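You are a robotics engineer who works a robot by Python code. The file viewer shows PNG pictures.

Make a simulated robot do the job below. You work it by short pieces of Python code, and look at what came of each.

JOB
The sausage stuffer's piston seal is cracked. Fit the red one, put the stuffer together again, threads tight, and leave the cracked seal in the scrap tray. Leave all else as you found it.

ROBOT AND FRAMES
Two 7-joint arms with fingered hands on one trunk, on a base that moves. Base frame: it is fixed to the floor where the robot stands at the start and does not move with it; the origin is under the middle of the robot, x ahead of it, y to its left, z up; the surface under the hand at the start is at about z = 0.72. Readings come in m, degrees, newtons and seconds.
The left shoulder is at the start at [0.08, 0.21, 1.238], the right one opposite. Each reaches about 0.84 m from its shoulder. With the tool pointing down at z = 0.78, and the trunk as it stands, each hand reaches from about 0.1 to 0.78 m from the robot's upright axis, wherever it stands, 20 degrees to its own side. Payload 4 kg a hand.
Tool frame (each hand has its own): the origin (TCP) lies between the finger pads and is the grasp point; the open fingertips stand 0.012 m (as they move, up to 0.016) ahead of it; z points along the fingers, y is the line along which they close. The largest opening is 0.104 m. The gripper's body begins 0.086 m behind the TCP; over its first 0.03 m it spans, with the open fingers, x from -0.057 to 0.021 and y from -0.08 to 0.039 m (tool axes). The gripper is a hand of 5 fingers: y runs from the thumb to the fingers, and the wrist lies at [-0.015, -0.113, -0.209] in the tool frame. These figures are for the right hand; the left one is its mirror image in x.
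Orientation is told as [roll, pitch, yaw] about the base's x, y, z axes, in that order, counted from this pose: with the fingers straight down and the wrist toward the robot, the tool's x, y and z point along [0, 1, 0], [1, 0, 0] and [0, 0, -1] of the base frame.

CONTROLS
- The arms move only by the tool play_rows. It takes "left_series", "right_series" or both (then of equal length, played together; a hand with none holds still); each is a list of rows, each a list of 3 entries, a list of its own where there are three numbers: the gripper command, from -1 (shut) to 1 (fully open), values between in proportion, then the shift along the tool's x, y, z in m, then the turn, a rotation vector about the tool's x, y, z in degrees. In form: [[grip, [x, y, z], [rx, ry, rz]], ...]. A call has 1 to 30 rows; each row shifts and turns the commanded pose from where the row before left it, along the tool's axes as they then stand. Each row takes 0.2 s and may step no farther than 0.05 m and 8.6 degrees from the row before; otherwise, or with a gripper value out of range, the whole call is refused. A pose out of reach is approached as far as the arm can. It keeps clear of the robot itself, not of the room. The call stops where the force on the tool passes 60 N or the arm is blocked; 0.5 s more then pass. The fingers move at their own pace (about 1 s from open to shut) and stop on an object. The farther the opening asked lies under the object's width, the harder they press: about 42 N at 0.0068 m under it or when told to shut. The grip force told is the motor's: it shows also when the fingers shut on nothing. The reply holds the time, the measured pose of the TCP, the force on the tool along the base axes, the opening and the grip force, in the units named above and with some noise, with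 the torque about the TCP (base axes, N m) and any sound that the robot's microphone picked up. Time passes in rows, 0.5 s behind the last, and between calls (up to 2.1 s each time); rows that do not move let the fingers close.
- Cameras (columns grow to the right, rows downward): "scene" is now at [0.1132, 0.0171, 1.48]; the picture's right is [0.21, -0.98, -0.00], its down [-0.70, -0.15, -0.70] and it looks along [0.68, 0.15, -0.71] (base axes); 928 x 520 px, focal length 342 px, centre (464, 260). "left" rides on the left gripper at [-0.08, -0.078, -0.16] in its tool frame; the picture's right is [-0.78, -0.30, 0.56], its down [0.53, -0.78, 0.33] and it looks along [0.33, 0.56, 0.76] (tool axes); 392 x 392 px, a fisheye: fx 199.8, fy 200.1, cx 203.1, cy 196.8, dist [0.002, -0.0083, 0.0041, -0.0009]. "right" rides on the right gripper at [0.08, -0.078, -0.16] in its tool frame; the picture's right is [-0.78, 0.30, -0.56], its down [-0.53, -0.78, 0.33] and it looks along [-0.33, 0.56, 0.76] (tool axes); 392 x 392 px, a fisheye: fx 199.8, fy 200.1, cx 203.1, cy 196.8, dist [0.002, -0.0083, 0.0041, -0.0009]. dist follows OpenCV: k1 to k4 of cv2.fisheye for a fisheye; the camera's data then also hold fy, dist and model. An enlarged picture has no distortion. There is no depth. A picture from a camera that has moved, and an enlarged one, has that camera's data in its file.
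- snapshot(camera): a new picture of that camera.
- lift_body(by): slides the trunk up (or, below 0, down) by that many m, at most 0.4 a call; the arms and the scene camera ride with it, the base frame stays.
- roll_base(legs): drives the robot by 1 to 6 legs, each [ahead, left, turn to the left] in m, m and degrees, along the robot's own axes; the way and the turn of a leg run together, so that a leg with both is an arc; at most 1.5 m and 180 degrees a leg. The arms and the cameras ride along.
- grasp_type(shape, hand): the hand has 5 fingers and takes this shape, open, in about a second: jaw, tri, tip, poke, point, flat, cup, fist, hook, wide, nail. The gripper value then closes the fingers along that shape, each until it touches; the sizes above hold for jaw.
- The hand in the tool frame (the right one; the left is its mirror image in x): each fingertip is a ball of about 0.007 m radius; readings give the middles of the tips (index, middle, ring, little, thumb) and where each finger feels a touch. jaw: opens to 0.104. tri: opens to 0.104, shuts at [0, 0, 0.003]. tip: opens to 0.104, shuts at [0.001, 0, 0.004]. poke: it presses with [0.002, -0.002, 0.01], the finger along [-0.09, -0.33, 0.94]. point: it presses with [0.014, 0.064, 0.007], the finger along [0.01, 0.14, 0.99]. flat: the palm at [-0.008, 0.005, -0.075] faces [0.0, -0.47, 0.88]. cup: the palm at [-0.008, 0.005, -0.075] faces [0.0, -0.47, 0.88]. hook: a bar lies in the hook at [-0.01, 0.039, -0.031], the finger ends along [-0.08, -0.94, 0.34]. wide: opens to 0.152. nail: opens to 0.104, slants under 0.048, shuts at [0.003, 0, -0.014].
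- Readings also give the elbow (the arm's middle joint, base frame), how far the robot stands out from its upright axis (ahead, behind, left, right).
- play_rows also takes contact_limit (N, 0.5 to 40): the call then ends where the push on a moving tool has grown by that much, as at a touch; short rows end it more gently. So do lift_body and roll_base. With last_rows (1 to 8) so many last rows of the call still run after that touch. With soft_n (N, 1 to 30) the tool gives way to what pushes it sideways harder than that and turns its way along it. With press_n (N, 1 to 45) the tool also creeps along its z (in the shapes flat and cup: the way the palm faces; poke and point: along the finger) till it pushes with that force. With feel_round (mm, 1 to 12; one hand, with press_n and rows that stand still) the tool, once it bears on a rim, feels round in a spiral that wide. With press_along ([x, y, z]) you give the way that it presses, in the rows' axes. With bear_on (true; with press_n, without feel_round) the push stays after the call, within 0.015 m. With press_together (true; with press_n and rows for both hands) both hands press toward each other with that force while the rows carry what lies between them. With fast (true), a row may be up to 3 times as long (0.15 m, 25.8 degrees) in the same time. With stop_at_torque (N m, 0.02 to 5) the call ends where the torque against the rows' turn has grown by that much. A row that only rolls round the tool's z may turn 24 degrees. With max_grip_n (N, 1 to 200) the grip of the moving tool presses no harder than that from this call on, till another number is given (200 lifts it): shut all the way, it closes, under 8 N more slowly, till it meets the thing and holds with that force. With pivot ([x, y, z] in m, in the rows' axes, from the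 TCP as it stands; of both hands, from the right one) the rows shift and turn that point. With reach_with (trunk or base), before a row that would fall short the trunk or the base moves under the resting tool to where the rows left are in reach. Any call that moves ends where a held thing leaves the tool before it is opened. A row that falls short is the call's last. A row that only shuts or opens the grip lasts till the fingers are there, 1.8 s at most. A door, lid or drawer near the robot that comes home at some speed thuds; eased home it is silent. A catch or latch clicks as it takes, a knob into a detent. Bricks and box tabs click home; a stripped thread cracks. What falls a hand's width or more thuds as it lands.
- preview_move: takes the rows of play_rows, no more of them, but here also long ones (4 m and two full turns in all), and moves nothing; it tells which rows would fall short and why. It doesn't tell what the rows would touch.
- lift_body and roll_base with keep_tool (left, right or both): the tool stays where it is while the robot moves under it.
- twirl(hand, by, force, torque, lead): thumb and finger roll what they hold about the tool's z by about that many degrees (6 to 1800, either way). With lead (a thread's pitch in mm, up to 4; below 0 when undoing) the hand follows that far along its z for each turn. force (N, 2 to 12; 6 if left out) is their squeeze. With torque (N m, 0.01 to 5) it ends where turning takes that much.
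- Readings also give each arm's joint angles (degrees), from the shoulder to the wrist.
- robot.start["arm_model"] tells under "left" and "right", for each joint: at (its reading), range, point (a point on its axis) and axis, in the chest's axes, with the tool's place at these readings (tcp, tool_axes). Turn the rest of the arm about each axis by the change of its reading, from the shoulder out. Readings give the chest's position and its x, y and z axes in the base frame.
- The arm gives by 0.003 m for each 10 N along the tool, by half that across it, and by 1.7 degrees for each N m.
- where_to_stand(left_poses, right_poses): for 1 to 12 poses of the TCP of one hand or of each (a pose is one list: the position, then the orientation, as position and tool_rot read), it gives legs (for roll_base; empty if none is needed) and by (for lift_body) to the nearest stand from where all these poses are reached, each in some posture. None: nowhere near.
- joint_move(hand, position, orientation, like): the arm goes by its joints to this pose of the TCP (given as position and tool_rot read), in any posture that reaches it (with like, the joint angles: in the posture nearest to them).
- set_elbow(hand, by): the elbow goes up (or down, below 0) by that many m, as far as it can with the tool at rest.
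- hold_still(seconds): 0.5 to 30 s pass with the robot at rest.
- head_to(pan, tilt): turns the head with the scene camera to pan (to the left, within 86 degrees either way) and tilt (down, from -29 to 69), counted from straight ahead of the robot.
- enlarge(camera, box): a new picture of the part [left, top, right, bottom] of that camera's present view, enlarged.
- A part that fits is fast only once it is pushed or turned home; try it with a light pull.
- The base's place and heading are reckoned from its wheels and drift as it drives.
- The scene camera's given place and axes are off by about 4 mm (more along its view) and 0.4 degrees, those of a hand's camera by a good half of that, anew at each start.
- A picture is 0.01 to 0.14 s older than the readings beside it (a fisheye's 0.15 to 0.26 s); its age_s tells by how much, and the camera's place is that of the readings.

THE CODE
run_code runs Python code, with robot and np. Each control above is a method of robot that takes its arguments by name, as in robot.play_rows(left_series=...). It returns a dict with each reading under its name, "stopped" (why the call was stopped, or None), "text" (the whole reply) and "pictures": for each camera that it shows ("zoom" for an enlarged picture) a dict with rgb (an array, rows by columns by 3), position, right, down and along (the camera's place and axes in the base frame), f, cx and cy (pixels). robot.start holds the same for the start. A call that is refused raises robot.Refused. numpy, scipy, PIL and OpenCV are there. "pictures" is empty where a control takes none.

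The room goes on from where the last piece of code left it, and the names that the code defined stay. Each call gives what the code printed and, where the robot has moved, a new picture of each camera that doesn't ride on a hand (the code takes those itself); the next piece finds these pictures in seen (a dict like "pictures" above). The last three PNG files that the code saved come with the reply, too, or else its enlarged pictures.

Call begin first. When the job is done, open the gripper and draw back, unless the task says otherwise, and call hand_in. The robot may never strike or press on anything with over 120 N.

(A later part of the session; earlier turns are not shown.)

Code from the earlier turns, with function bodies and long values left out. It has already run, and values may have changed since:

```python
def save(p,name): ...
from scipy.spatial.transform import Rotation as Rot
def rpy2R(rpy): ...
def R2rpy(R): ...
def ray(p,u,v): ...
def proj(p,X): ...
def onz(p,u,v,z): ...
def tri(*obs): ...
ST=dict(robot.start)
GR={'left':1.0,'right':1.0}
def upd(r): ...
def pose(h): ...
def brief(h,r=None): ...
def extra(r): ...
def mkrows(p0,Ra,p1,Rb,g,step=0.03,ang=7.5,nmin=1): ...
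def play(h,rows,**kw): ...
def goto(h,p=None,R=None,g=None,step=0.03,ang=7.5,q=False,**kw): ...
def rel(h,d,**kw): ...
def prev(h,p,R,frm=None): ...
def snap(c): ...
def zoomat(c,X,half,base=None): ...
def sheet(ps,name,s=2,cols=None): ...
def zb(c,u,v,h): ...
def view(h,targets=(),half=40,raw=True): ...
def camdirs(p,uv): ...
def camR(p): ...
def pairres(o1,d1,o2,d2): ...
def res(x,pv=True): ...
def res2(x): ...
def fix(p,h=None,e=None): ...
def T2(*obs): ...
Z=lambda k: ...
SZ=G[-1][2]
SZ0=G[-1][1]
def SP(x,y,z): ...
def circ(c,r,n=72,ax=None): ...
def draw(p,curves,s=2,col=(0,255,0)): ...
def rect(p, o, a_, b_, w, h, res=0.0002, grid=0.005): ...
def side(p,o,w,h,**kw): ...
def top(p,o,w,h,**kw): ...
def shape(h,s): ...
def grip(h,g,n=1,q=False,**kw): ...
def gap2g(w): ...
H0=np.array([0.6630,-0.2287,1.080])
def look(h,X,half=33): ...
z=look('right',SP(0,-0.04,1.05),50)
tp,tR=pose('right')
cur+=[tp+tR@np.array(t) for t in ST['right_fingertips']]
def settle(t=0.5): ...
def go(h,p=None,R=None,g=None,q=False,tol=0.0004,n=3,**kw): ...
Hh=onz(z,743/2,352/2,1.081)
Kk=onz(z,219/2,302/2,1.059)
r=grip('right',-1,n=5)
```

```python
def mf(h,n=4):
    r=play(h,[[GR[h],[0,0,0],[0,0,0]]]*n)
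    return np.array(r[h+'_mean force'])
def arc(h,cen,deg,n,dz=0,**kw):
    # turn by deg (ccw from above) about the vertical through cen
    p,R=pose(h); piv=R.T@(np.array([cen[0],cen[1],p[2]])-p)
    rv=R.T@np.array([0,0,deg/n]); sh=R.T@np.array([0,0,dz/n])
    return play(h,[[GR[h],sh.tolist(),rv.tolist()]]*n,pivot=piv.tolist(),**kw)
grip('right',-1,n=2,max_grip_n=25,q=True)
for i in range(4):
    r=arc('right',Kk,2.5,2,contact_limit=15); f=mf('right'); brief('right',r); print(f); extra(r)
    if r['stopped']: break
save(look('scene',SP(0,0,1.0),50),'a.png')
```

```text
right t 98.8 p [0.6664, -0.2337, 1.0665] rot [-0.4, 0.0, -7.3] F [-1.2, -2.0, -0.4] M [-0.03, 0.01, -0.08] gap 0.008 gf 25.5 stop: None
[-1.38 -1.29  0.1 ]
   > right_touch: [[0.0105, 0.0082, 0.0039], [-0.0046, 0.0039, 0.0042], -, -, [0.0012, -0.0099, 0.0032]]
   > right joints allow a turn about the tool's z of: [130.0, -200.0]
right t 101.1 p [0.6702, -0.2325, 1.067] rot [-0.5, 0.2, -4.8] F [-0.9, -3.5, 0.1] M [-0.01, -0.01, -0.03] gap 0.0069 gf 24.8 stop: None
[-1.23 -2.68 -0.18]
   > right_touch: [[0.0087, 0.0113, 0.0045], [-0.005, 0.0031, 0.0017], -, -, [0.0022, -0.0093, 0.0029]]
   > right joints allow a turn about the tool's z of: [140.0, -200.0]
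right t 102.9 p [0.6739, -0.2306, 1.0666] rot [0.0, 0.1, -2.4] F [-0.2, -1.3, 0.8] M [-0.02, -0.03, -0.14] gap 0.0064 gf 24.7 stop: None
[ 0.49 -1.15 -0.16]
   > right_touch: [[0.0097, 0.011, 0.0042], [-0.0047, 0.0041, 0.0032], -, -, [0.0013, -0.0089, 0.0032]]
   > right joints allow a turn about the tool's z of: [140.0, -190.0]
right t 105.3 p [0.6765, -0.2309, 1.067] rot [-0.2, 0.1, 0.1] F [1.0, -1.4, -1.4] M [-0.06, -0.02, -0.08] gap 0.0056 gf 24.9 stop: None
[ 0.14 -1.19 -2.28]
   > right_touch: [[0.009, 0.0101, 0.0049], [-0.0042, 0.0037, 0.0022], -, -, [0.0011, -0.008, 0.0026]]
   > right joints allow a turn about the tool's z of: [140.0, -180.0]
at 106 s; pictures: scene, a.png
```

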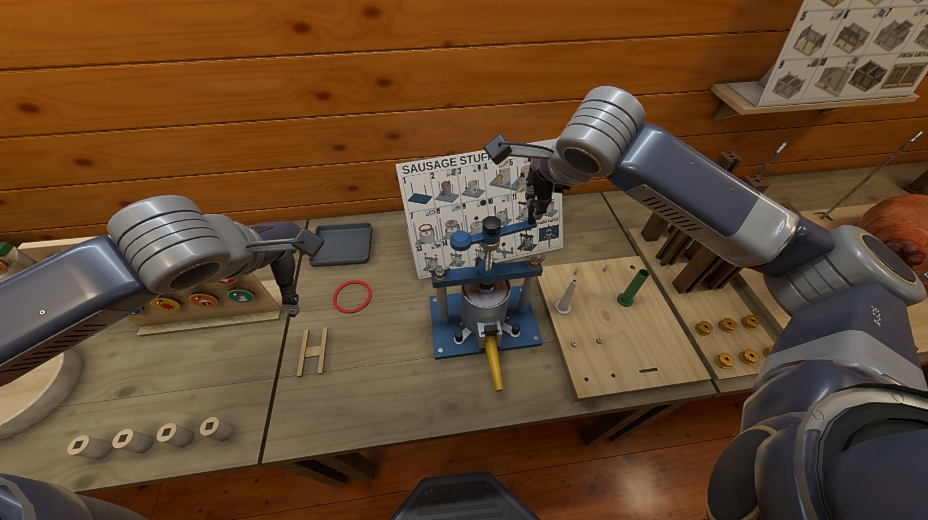

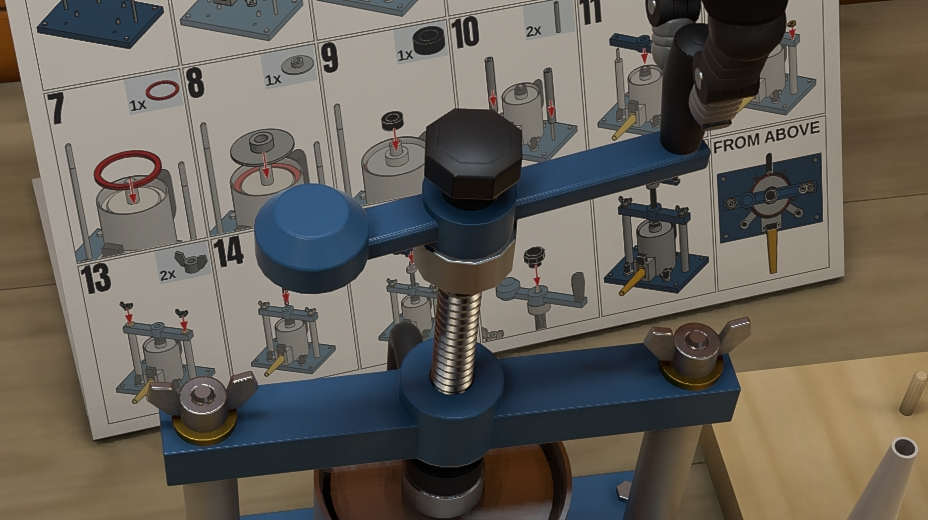

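```python
grip('right',-1,n=2,max_grip_n=12,q=True)
for i in range(4):
    r=arc('right',Kk,20,5,dz=0.0002,contact_limit=12); f=mf('right'); brief('right',r); print(f)
    if r['stopped']: break
print(ST['right_joint angles'],ST['right_elbow'])
save(look('scene',SP(0,0,1.0),50),'a.png')
```

```text
right t 108.7 p [0.7031, -0.2173, 1.0673] rot [-0.3, 0.0, 19.9] F [3.0, -5.4, 0.5] M [-0.05, 0.06, -0.03] gap 0.0091 gf 11.6 stop: None
[ 2.62 -4.73 -0.32]
right t 111.1 p [0.7246, -0.1959, 1.0683] rot [-0.7, -0.3, 40.1] F [4.8, -4.7, -1.0] M [-0.07, -0.06, 0.0] gap 0.0079 gf 12.1 stop: None
[ 4.59 -4.38 -0.88]
right t 113.6 p [0.7337, -0.166, 1.0693] rot [-0.5, -0.6, 60.2] F [5.8, -2.6, 0.4] M [-0.04, -0.04, 0.04] gap 0.0076 gf 11.4 stop: None
[ 5.73 -2.74  0.26]
right t 116.1 p [0.7337, -0.1356, 1.0686] rot [-0.2, -0.5, 79.9] F [5.5, -1.3, -1.2] M [-0.03, -0.02, 0.04] gap 0.0076 gf 12.3 stop: None
[ 4.33 -0.95 -1.3 ]
[25.8, 79.5, -62.0, 61.7, 91.9, -80.6, -42.6] [0.5042, -0.4302, 1.1769]
at 117 s; pictures: scene, a.png
```

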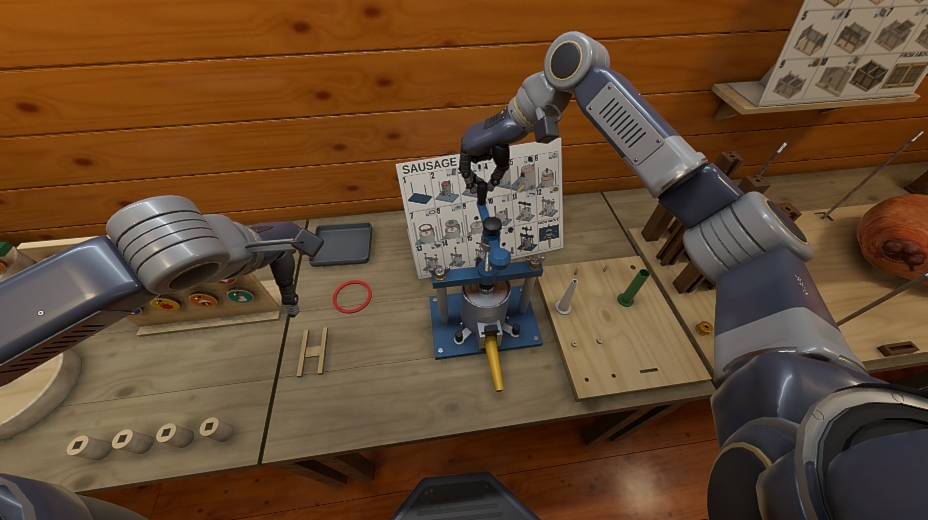

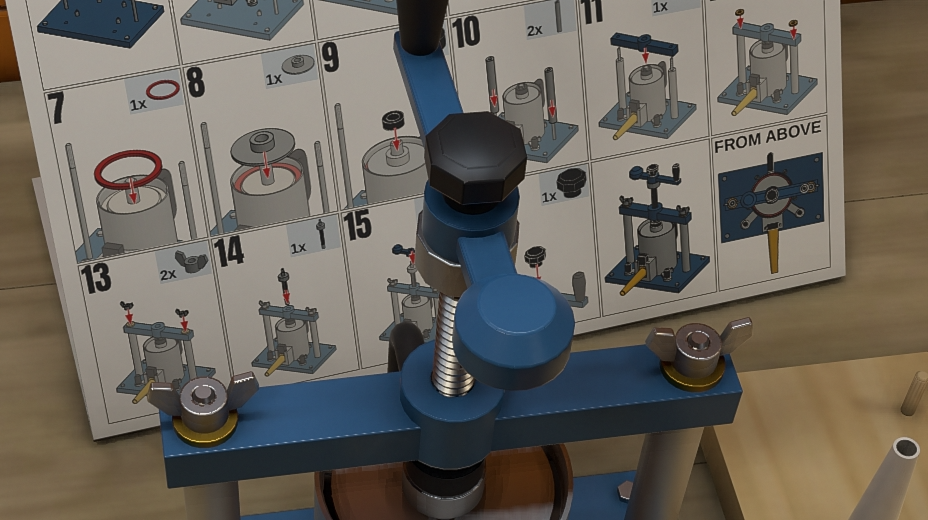

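```python
grip('right',gap2g(0.05),n=2)
rel('right',[0,0,0.045],step=0.015)
z=look('right',SP(0,0,1.05),60); sheet([top(z,SP(0,0,1.034),0.22,0.22,res=0.0003,grid=0.01)],'a.png',1)
goto('right',[0.66,-0.30,1.13],[0,0,60])
shape('right','tip'); grip('right',gap2g(0.04),q=True)
goto('right',[0.664,-0.28,1.02],[0,0,9])
for i in range(4): settle(); brief('right'); print(ST['right_elbow'],ST['chest position'])
for d in [[0.001,0,0],[0.001,0,0],[-0.001,0,0],[-0.001,0,0],[0,0.001,0],[0,-0.001,0],[0,0,0],[0,0,0]]:
    p,R=pose('right'); play('right',[[GR['right'],(R.T@np.array(d)).tolist(),[0,0,0]]]); a1=pose('right')[0]; settle(); print(d,(a1-p)*1000,(pose('right')[0]-p)*1000,ST['right_tool_rot'],ST['right_elbow'])
```

```text
right t 119.1 p [0.7321, -0.1338, 1.0684] rot [-0.2, -0.6, 79.9] F [1.0, -0.2, -0.5] M [-0.03, 0.01, 0.02] gap 0.0495 gf 0.1 stop: None
   > left_mean force: [-0.15, 0.05, 0.14]
   > right_mean force: [0.73, -0.34, -0.32]
   > right joints allow a turn about the tool's z of: [180.0, -50.0]
right t 120.7 p [0.7304, -0.1342, 1.1122] rot [-0.1, -0.5, 80.4] F [-0.4, -0.4, 0.2] M [-0.01, 0.01, 0.01] gap 0.0495 gf 0.1 stop: None
   > right joints allow a turn about the tool's z of: [170.0, -50.0]
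right t 122.6 p [0.6582, -0.3023, 1.1324] rot [0.2, 0.1, 60.0] F [0.6, 1.3, 0.9] M [0.0, 0.03, 0.0] gap 0.0495 gf 0.1 stop: None
   > right joints allow a turn about the tool's z of: [120.0, -80.0]
right t 127.3 p [0.6651, -0.2781, 1.0184] rot [0.2, 0.0, 9.1] F [-0.2, 0.5, -0.7] M [-0.01, -0.03, 0.01] gap 0.0392 gf 0.0 stop: None
   > right joints allow a turn about the tool's z of: [140.0, -190.0]
right t 127.8 p [0.6651, -0.2784, 1.0189] rot [0.2, 0.0, 9.2] F [0.3, 0.5, -0.4] M [0.03, 0.0, 0.01] gap 0.0392 gf 0.1 stop: None
[0.3886, -0.5383, 1.1203] [0.1352, -0.1115, 1.2417]
right t 128.3 p [0.6657, -0.2795, 1.0181] rot [0.2, 0.0, 9.2] F [0.7, 0.0, -0.4] M [0.0, 0.03, -0.05] gap 0.0392 gf 0.1 stop: None
[0.3886, -0.5383, 1.1203] [0.1352, -0.1115, 1.2417]
right t 128.8 p [0.6657, -0.2795, 1.0181] rot [0.2, 0.0, 9.2] F [-0.2, -0.4, -1.0] M [-0.01, 0.0, 0.02] gap 0.0392 gf 0.1 stop: None
[0.3886, -0.5383, 1.1203] [0.1352, -0.1115, 1.2417]
right t 129.3 p [0.6657, -0.2795, 1.0181] rot [0.2, 0.0, 9.2] F [-0.8, -0.1, -0.4] M [-0.01, -0.01, -0.02] gap 0.0392 gf 0.0 stop: None
[0.3886, -0.5383, 1.1203] [0.1352, -0.1115, 1.2417]
[0.001, 0, 0] [0. 0. 0.] [0. 0. 0.] [0.2, 0.0, 9.2] [0.3886, -0.5383, 1.1203]
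[0.001, 0, 0] [ 1.4 -1.6  0.4] [ 1.3 -1.7  0.3] [0.2, 0.0, 9.2] [0.3886, -0.5383, 1.1203]
[-0.001, 0, 0] [0. 0. 0.] [0. 0. 0.] [0.2, 0.0, 9.2] [0.3886, -0.5383, 1.1203]
[-0.001, 0, 0] [-0.7  0.6 -0.3] [-0.7  0.6 -0.2] [0.2, 0.0, 9.2] [0.3886, -0.5383, 1.1203]
[0, 0.001, 0] [0.5 2.6 0.7] [0.5 2.4 0.8] [0.3, 0.0, 9.2] [0.392, -0.539, 1.1183]
[0, -0.001, 0] [-0.4 -2.2 -0.6] [-0.4 -2.2 -0.7] [0.3, 0.0, 9.2] [0.3903, -0.5389, 1.1178]
[0, 0, 0] [0.  0.1 0. ] [0.  0.1 0. ] [0.3, 0.0, 9.2] [0.3895, -0.5427, 1.1178]
[0, 0, 0] [0. 0. 0.] [0. 0. 0.] [0.3, 0.0, 9.2] [0.3895, -0.5427, 1.1178]
at 137 s; pictures: scene, a.png
```

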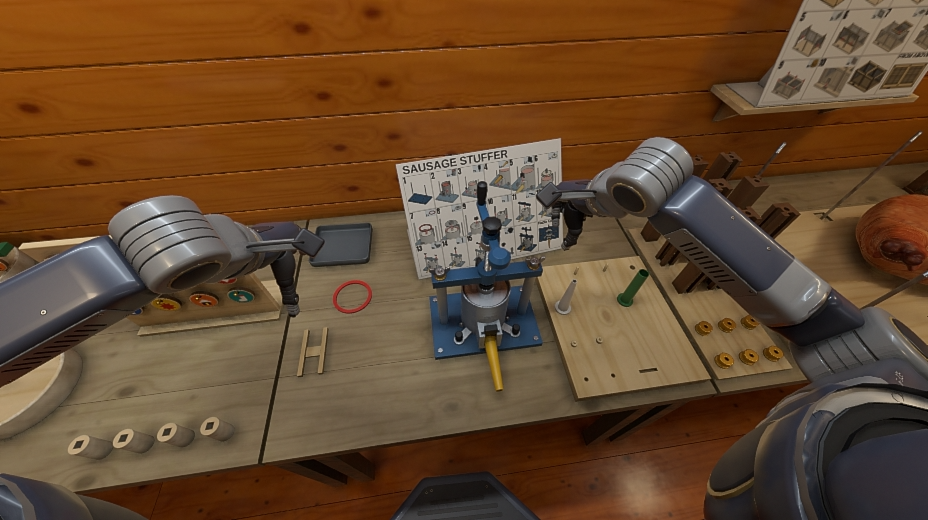

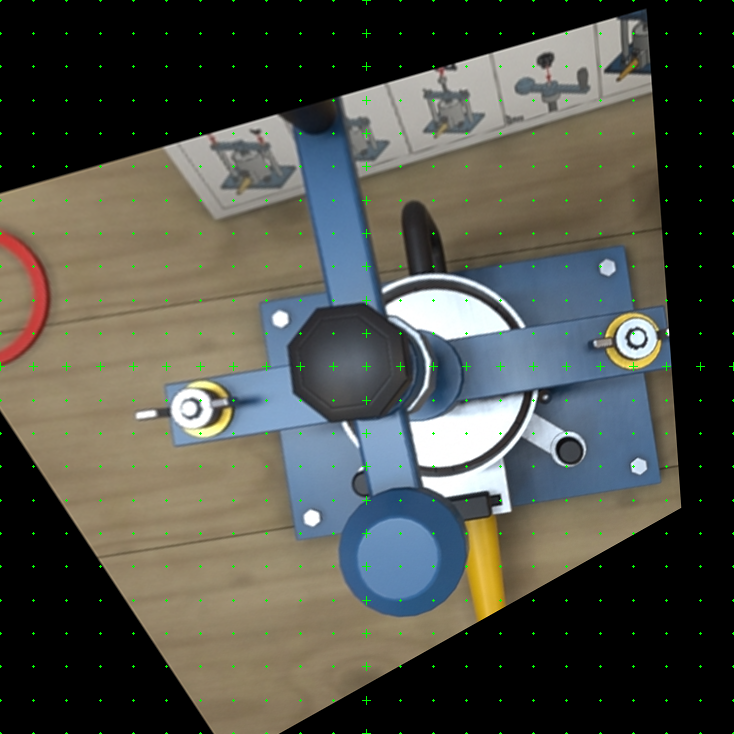

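```python
def go(h,p=None,R=None,g=None,q=False,tol=0.0007,n=5,**kw):
    p0,Ra=pose(h)
    p=p0 if p is None else np.array(p,float)
    R=Ra if R is None else (rpy2R(R) if np.shape(R)==(3,) else np.array(R))
    r=goto(h,p,R,g,q=True,**kw)
    if r['stopped']: return r
    if 'out of reach' in r['text']: brief(h,r); extra(r); return r
    for i in range(n+1):
        settle()
        p0,Ra=pose(h); rv=Rot.from_matrix(Ra.T@R).as_rotvec(degrees=True)
        if (np.linalg.norm(p0-p)<tol and np.linalg.norm(rv)<0.4) or i==n: break
        k=0.6 if np.linalg.norm(p0-p)<0.003 else 0.9
        r=play(h,[[GR[h],(k*Ra.T@(p-p0)).tolist(),(k*rv).tolist()]],**{a:b for a,b in kw.items() if a in('contact_limit',)})
        if r['stopped']: brief(h,r); return r
    if not q: brief(h); print('   err mm',np.round((pose(h)[0]-p)*1000,1),'iters',i)
    return r
NR=np.array([0.6645,-0.2470,0.9385])
go('right',[NR[0],NR[1],0.965],[0,0,9])
def tips(h):
    tp,tR=pose(h); return [tp+tR@np.array(t) for t in ST[h+'_fingertips']]
z=look('right',NR,33)
sheet([draw(z,[circ(NR,0.0085)]+tips('right')),top(z,NR,0.06,0.06,res=0.06/784)],'a.png',1)
p,R=pose('right')
for sg,n in ((-1,23),(1,5)):
    print(robot.preview_move(right_series=[[0,[0,0,0.029],[0,0,0]]]+[[0,[0,0,0],[0,0,sg*7.5]]]*n)['text'])
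print(ST['right_joint angles'],ST['right_elbow'])
```

```text
right t 142.8 p [0.6636, -0.2482, 0.9648] rot [-0.1, 0.1, 8.9] F [0.5, 0.4, -0.9] M [-0.01, 0.03, -0.03] gap 0.0392 gf 0.0 stop: None
   err mm [-0.9 -1.2 -0.2] iters 5
every row is in reach
right fingertips at the last pose, as now bent (base frame): [[0.638, -0.247, 0.932], [0.669, -0.238, 0.983], [0.671, -0.222, 0.991], [0.673, -0.211, 0.998], [0.693, -0.246, 0.933]]
every row is in reach
right fingertips at the last pose, as now bent (base frame): [[0.689, -0.26, 0.932], [0.657, -0.253, 0.983], [0.647, -0.265, 0.991], [0.64, -0.274, 0.998], [0.64, -0.233, 0.933]]
[54.1, 60.9, -82.5, 106.5, 37.9, -77.2, 43.7] [0.3953, -0.5208, 1.0904]
at 143 s; pictures: scene, a.png
```

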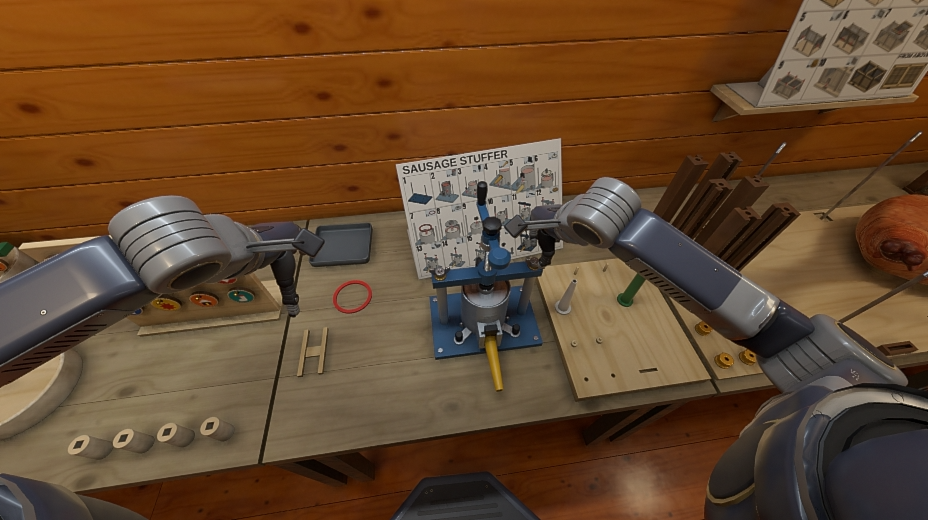

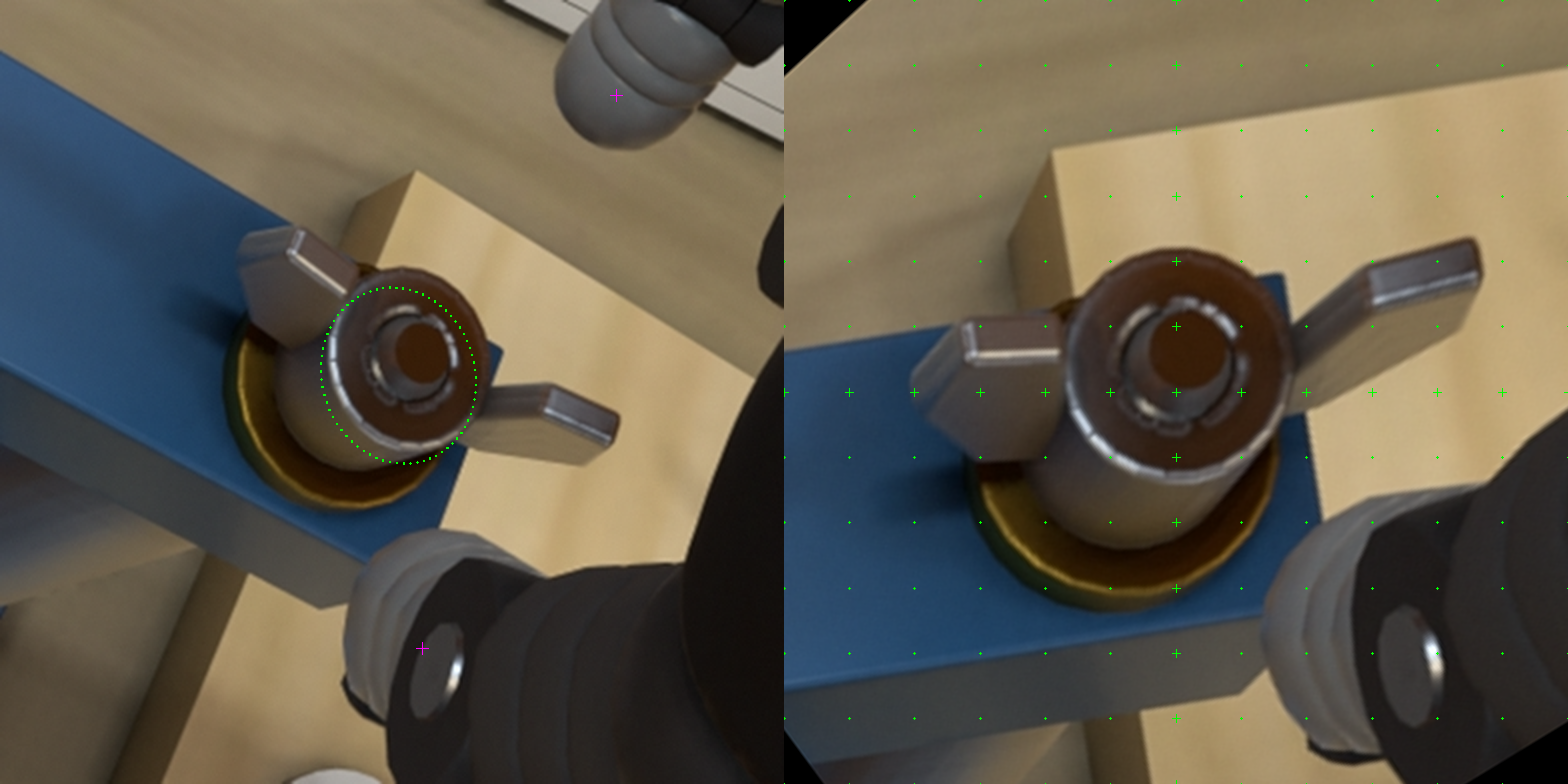

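```python
NR=np.array([0.6660,-0.2470,0.9385])
grip('right',gap2g(0.058),q=True)
go('right',[NR[0],NR[1],0.938],[0,0,9],contact_limit=4,step=0.01)
def roll(h,deg,dz=0,st=10,**kw):
    # ccw seen from above, about the tool's own z
    n=int(np.ceil(abs(deg)/st))
    if dz: n=int(np.ceil(abs(deg)/min(st,8.5)))
    return play(h,[[GR[h],[0,0,-dz/n],[0,0,-deg/n]]]*n,**kw)
r=roll('right',-15,st=5,contact_limit=4); brief('right',r); extra(r)
s1=look('scene',SP(0,-0.06,1.0),70)
ims=[s1]
for i in range(3):
    r=roll('right',60,st=6,contact_limit=4); brief('right',r); extra(r); print(ST['right_joint angles'],ST['right_elbow'])
    if r['stopped']: break
    if i>0: ims.append(look('scene',SP(0,-0.06,1.0),70))
sheet(ims,'a.png',0.9,1)
z=look('right',NR,33)
sheet([draw(z,[circ(NR,0.0085)]+tips('right')),top(z,NR,0.06,0.06,res=0.06/784)],'b.png',1)
```

```text
right t 150.7 p [0.6649, -0.248, 0.9386] rot [0.2, -0.2, 9.2] F [-0.6, -0.1, -0.3] M [0.02, 0.01, -0.03] gap 0.0559 gf 0.0 stop: None
   err mm [-1.1 -1.   0.6] iters 5
right t 151.7 p [0.6668, -0.2469, 0.9383] rot [0.4, -0.1, -6.1] F [-0.3, -0.8, -0.9] M [-0.02, 0.01, -0.02] gap 0.0559 gf 0.0 stop: None
   > right joints allow a turn about the tool's z of: [120.0, -210.0]
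right t 154.1 p [0.6671, -0.2472, 0.9385] rot [0.2, -0.3, 54.0] F [0.5, -0.2, 0.1] M [-0.01, -0.01, -0.02] gap 0.0559 gf 0.1 stop: None
   > right joints allow a turn about the tool's z of: [180.0, -150.0]
[58.9, 65.0, -84.7, 91.8, 77.4, -60.1, -20.3] [0.3826, -0.5387, 1.108]
right t 156.6 p [0.666, -0.248, 0.9374] rot [-0.1, -0.3, 114.0] F [-0.1, -0.6, -0.2] M [-0.02, 0.05, 0.01] gap 0.0559 gf 0.1 stop: None
   > right joints allow a turn about the tool's z of: [240.0, -90.0]
[39.7, 70.8, -77.6, 60.0, 104.5, -90.4, -89.7] [0.4565, -0.4856, 1.1381]
right t 159.0 p [0.6656, -0.2475, 0.9373] rot [-0.1, -0.2, 174.3] F [0.4, 0.1, 0.3] M [0.0, 0.0, 0.01] gap 0.0559 gf 0.1 stop: None
   > right joints allow a turn about the tool's z of: [300.0, -30.0]
[17.5, 78.2, -84.7, 36.9, 99.0, -114.9, -145.4] [0.5148, -0.3912, 1.1788]
at 159 s; pictures: scene, a.png, b.png
```

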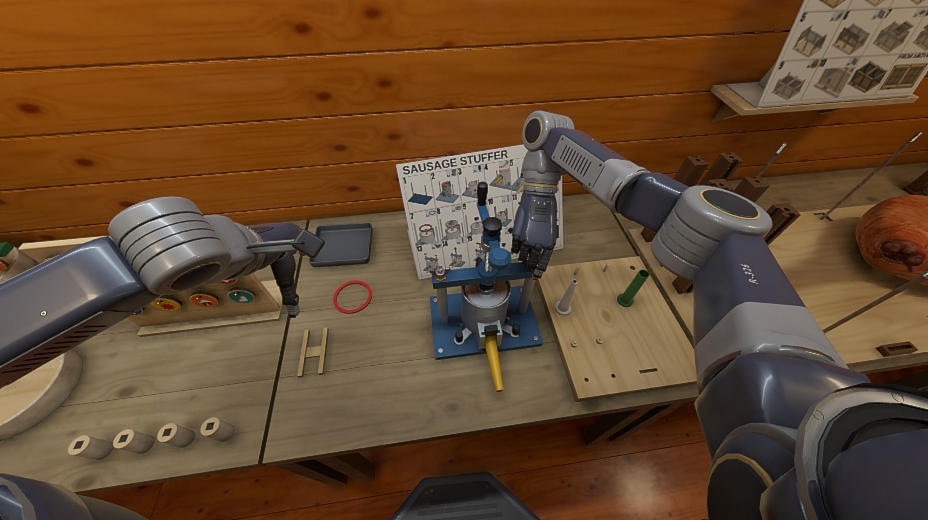

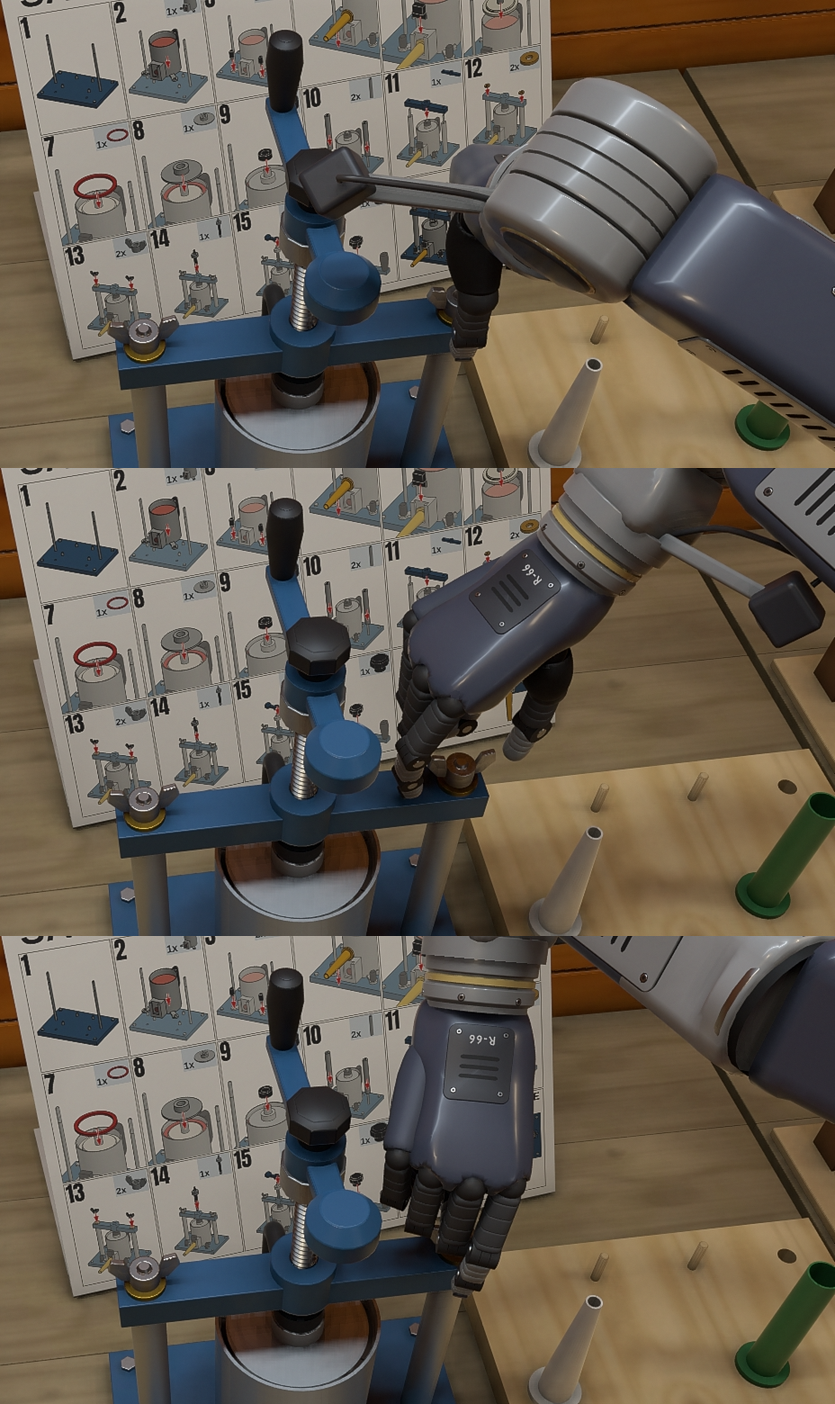

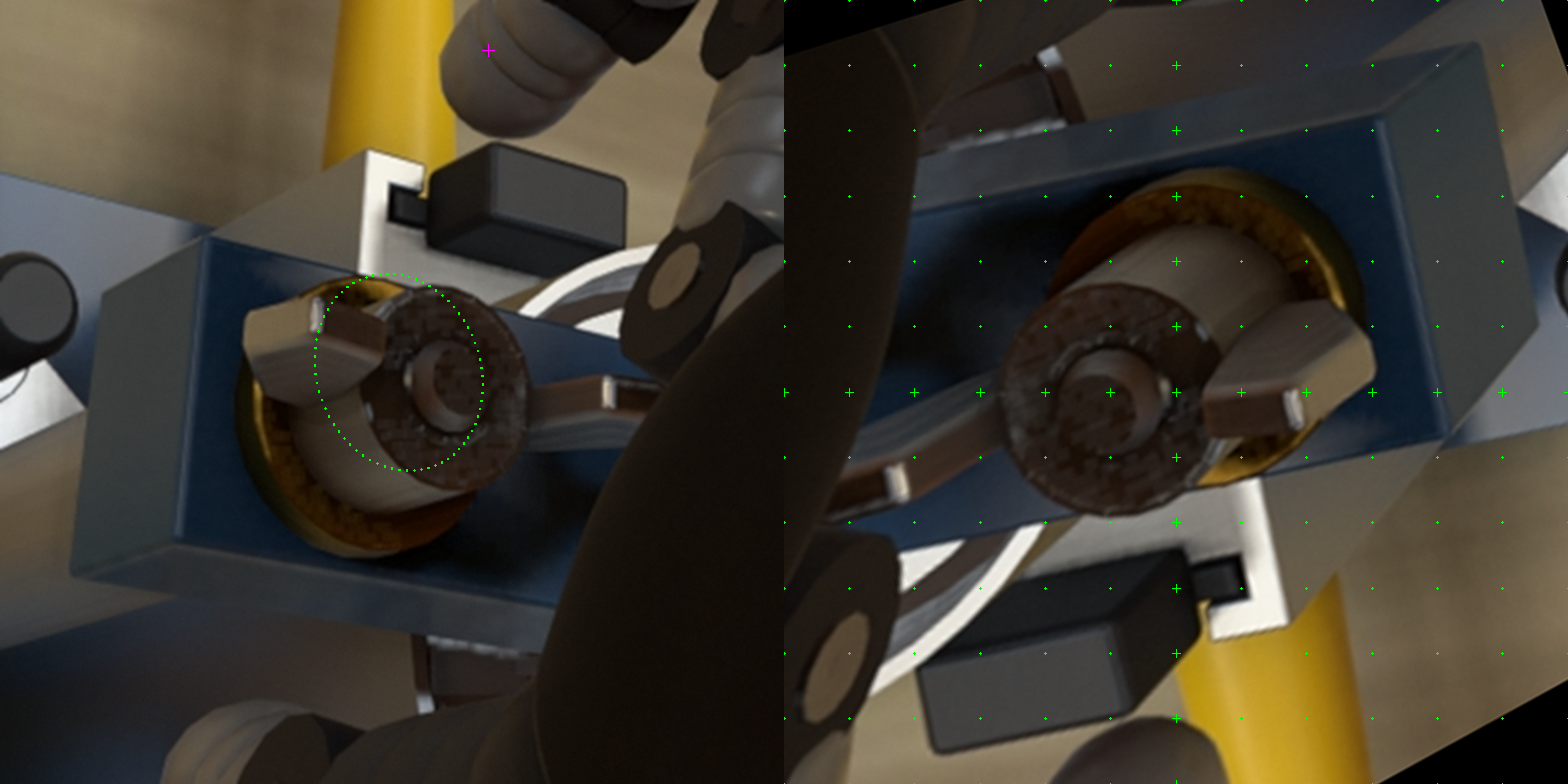

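```python
def touch(h,r): return r.get(h+'_touch')
OBS=[]
def probe(h):
    r=grip(h,-1,n=1,max_grip_n=4,q=True); r=grip(h,-1,n=5,q=True)
    p,R=pose(h); t=touch(h,r); print('yaw',ST[h+'_tool_rot'],p,'gap',r[h+'_finger_gap'],'F',r[h+'_mean force'],'touch',t,'tips',r[h+'_fingertips'][0],r[h+'_fingertips'][4])
    return r
r=probe('right'); z=look('right',NR,33); OBS.append(z); ims=[draw(z,[circ(NR,0.0085)]+tips('right'))]
grip('right',gap2g(0.058),q=True,max_grip_n=30)
for i in range(3):
    r=roll('right',-60,st=12); settle(); brief('right')
    if i==2: probe('right')
    z=look('right',NR,33); OBS.append(z); ims.append(draw(z,[circ(NR,0.0085)]+tips('right')))
sheet(ims,'a.png',1,2)
```

```text
yaw [-0.1, -0.2, 174.2] [ 0.6665 -0.2459  0.9374] gap 0.0124 F [-2.4, 0.74, -0.22] touch [[0.0025, 0.0086, 0.0038], None, None, None, [-0.001, -0.0084, 0.0028]] tips [-0.0006, 0.014, 0.004] [0.0002, -0.0137, 0.0029]
right t 166.5 p [0.6661, -0.2478, 0.9389] rot [-0.2, -0.3, 114.1] F [0.6, 0.3, -0.1] M [0.01, 0.02, 0.02] gap 0.0582 gf 0.2 stop: None
right t 168.5 p [0.6661, -0.248, 0.9388] rot [0.1, -0.4, 53.9] F [0.3, 0.1, -0.2] M [0.01, -0.04, 0.04] gap 0.0582 gf 0.1 stop: None
right t 170.3 p [0.6662, -0.2475, 0.9376] rot [0.3, -0.2, -6.0] F [0.0, 0.3, 0.1] M [-0.03, 0.0, -0.04] gap 0.0582 gf 0.1 stop: None
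yaw [0.3, -0.2, -6.0] [ 0.6662 -0.2477  0.9376] gap 0.012 F [2.77, -0.29, 0.03] touch [[0.0009, 0.0078, 0.0045], None, None, None, [-0.0008, -0.0108, 0.0029]] tips [0.0014, 0.0112, 0.0055] [-0.0006, -0.0166, 0.0029]
at 174 s; pictures: scene, a.png
```

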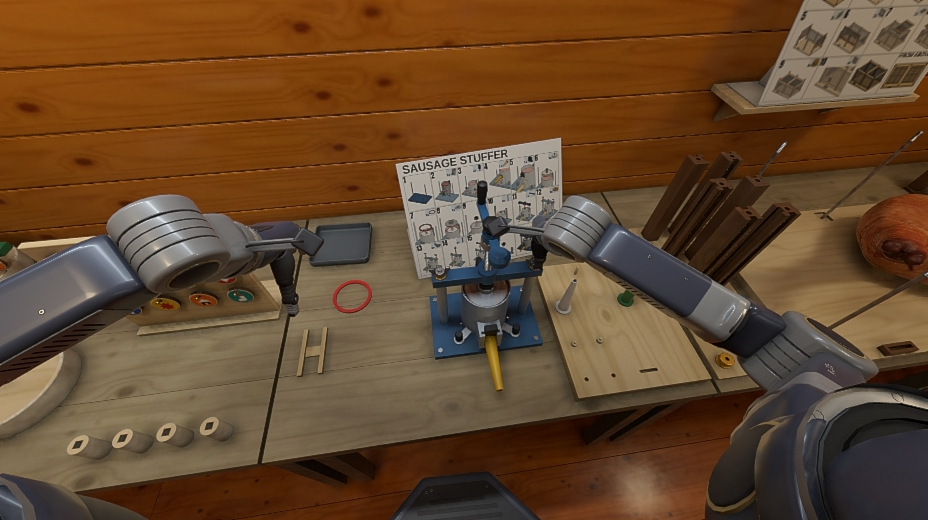

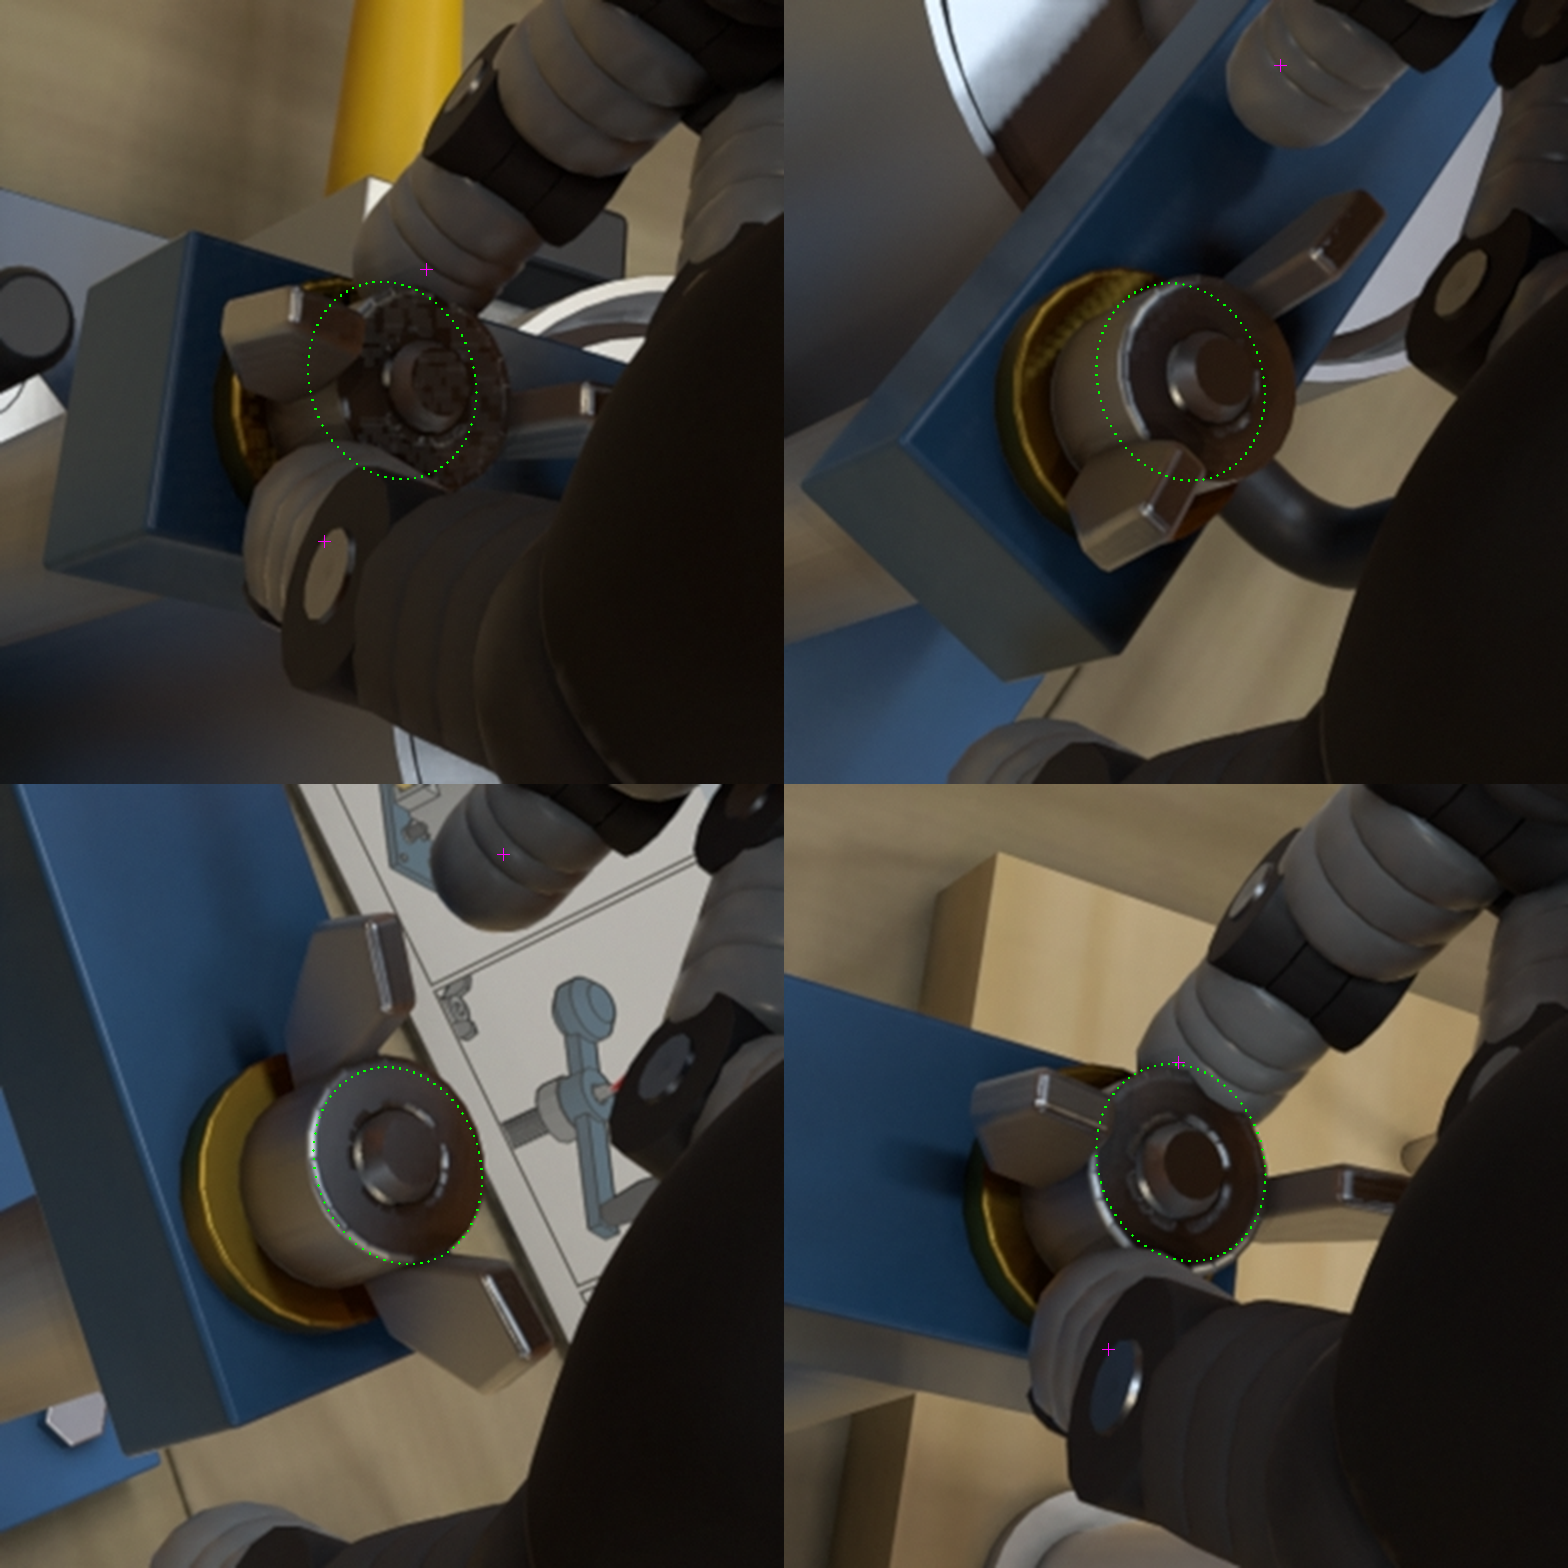

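```python
r=grip('right',-1,n=3,max_grip_n=20)
for i in range(10):
    r=roll('right',3,stop_at_torque=0.8); print(ST['right_tool_rot'],ST['right_moment'],ST['right_wrist_force'],ST['right_finger_gap'],r['stopped'])
    if r['stopped']: break
extra(r)
z=look('right',NR,33); sheet([top(z,NR,0.06,0.06,res=0.06/784)],'a.png',1)
```

```text
right t 175.1 p [0.6663, -0.2479, 0.9377] rot [0.3, -0.3, -6.0] F [2.7, -0.5, 0.6] M [0.02, -0.03, -0.07] gap 0.0085 gf 20.7 stop: None
   > left_mean force: [0.17, 0.09, -0.13]
   > right_mean force: [3.11, -0.54, 0.15]
   > right_touch: [[0.0008, 0.0074, 0.0054], -, -, -, [0.0001, -0.0106, 0.0027]]
   > right joints allow a turn about the tool's z of: [120.0, -210.0]
[0.1, -0.5, -3.1] [0.0, -0.08, -0.03] [3.3, -0.8, -0.6] 0.0084 None
[0.1, -0.4, -0.3] [0.01, -0.04, -0.05] [3.0, -1.6, -0.2] 0.008 None
[-0.1, -0.5, 2.7] [0.02, -0.06, -0.03] [4.0, -3.4, 0.2] 0.0079 None
[0.0, 0.0, 6.0] [0.0, -0.1, -0.09] [3.1, -3.7, 0.3] 0.0079 None
[-0.3, -0.2, 8.6] [0.01, -0.02, -0.04] [4.8, -4.4, -0.6] 0.0077 None
[-0.1, -0.5, 11.7] [-0.03, -0.03, 0.01] [3.3, -5.7, 0.7] 0.0077 None
[0.0, -0.1, 14.7] [-0.02, -0.06, -0.05] [3.3, -5.0, -0.1] 0.0078 None
[-0.1, -0.3, 17.7] [0.02, -0.07, -0.05] [3.4, -6.2, -0.2] 0.0077 None
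[0.0, -0.3, 20.5] [-0.03, -0.05, -0.06] [4.6, -6.7, 0.2] 0.0077 None
[0.0, -0.6, 23.8] [0.01, -0.05, -0.09] [6.2, -7.6, -0.4] 0.0073 None
   > right_touch: [[0.0034, 0.004, 0.0039], -, -, -, [0.0021, -0.007, 0.0021]]
   > right joints allow a turn about the tool's z of: [150.0, -180.0]
at 181 s; pictures: scene, a.png
```

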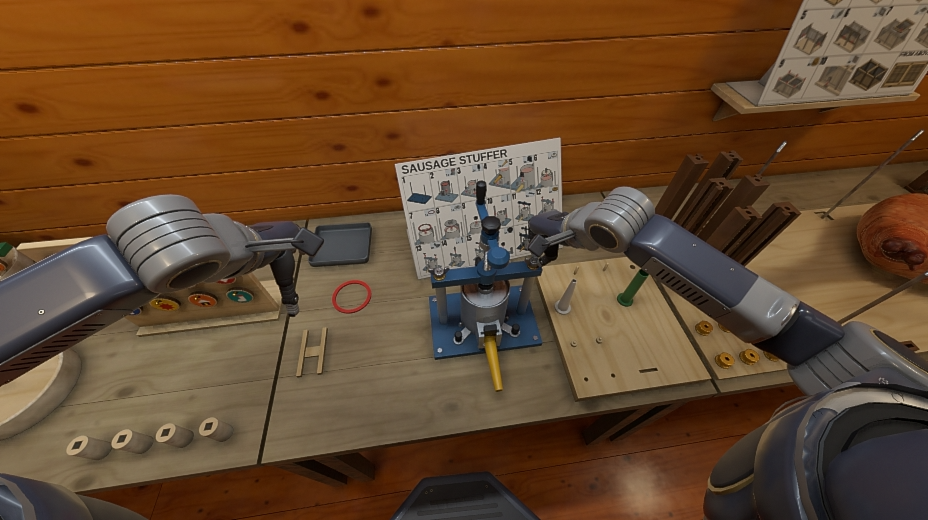

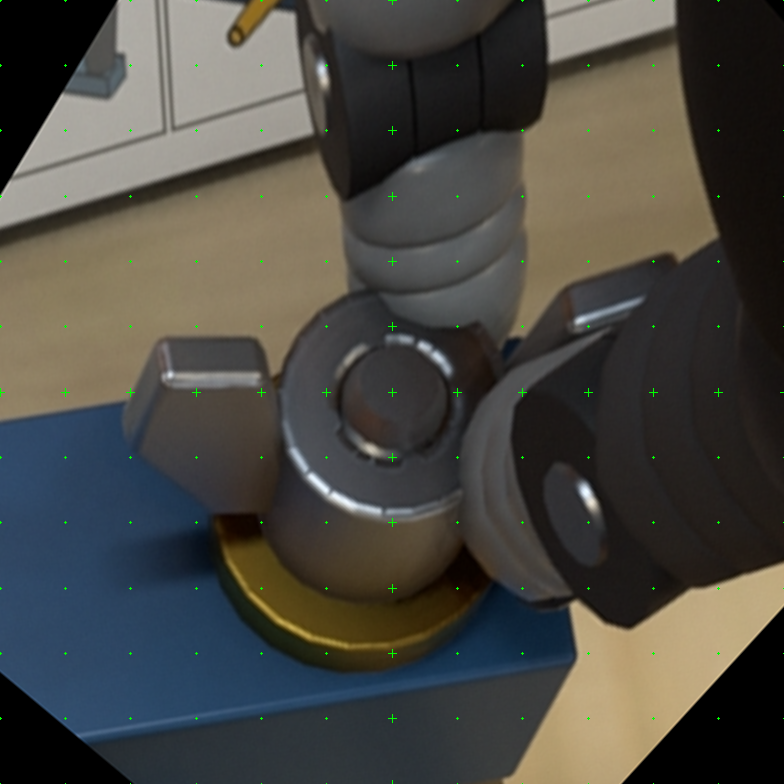

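```python
print(ST['right_fingertips'])
grip('right',gap2g(0.058),q=True)
goto('right',[NR[0],NR[1],0.975],[0,0,9],q=True)
shape('right','tri'); grip('right',gap2g(0.05),q=True)
go('right',[NR[0],NR[1],0.9375],[0,0,9],contact_limit=4,step=0.01,n=2)
r=grip('right',-1,n=1,max_grip_n=8,q=True); r=grip('right',-1,n=4); print(r['right_fingertips'])
z=look('right',NR,33); ims=[top(z,NR,0.06,0.06,res=0.06/784)]
r=grip('right',-1,n=4,max_grip_n=20); print(r['right_fingertips'])
z=look('right',NR,33); ims+=[top(z,NR,0.06,0.06,res=0.06/784)]
sheet(ims,'a.png',1)
```

```text
[[0.0013, 0.0081, 0.0044], [-0.0083, -0.0018, -0.0599], [-0.0248, -0.0044, -0.0659], [-0.0365, -0.006, -0.0696], [-0.0008, -0.0104, 0.0011]]
right t 190.6 p [0.6662, -0.2477, 0.9371] rot [0.2, -0.1, 8.9] F [0.2, 0.3, -0.8] M [-0.02, 0.01, -0.01] gap 0.049 gf 0.0 stop: None
   err mm [ 0.2 -0.7 -0.4] iters 2
right t 193.8 p [0.6662, -0.2478, 0.9371] rot [0.2, -0.1, 8.9] F [0.4, 0.4, 0.2] M [0.0, 0.01, 0.01] gap 0.0071 gf 7.6 stop: None
   > left_mean force: [-0.06, -0.04, 0.1]
   > right_mean force: [0.11, -0.55, 0.28]
   > right_touch: [[0.0081, 0.0061, 0.0056], [-0.0047, 0.0068, 0.004], -, -, [0.0009, -0.0095, 0.0034]]
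   > right joints allow a turn about the tool's z of: [130.0, -190.0]
[[0.0101, 0.0099, 0.0051], [-0.0089, 0.0095, 0.0045], [-0.0254, -0.0055, -0.0649], [-0.0361, -0.0072, -0.0703], [0.0003, -0.0153, 0.0023]]
right t 194.8 p [0.6656, -0.2476, 0.9373] rot [-0.3, 0.1, 8.9] F [-1.2, 0.4, -0.1] M [0.05, -0.03, 0.05] gap 0.0063 gf 20.0 stop: None
   > left_mean force: [-0.18, 0.08, -0.24]
   > right_mean force: [-0.66, -0.06, 0.17]
   > right_touch: [[0.0053, 0.0081, 0.0055], [-0.0075, 0.003, 0.004], -, -, [-0.0005, -0.0092, 0.0032]]
   > right joints allow a turn about the tool's z of: [130.0, -190.0]
[[0.0078, 0.0098, 0.0051], [-0.0093, 0.0079, 0.0035], [-0.0251, -0.0053, -0.0646], [-0.0371, -0.006, -0.0701], [-0.0014, -0.0128, 0.0029]]
at 195 s; pictures: scene, a.png
```

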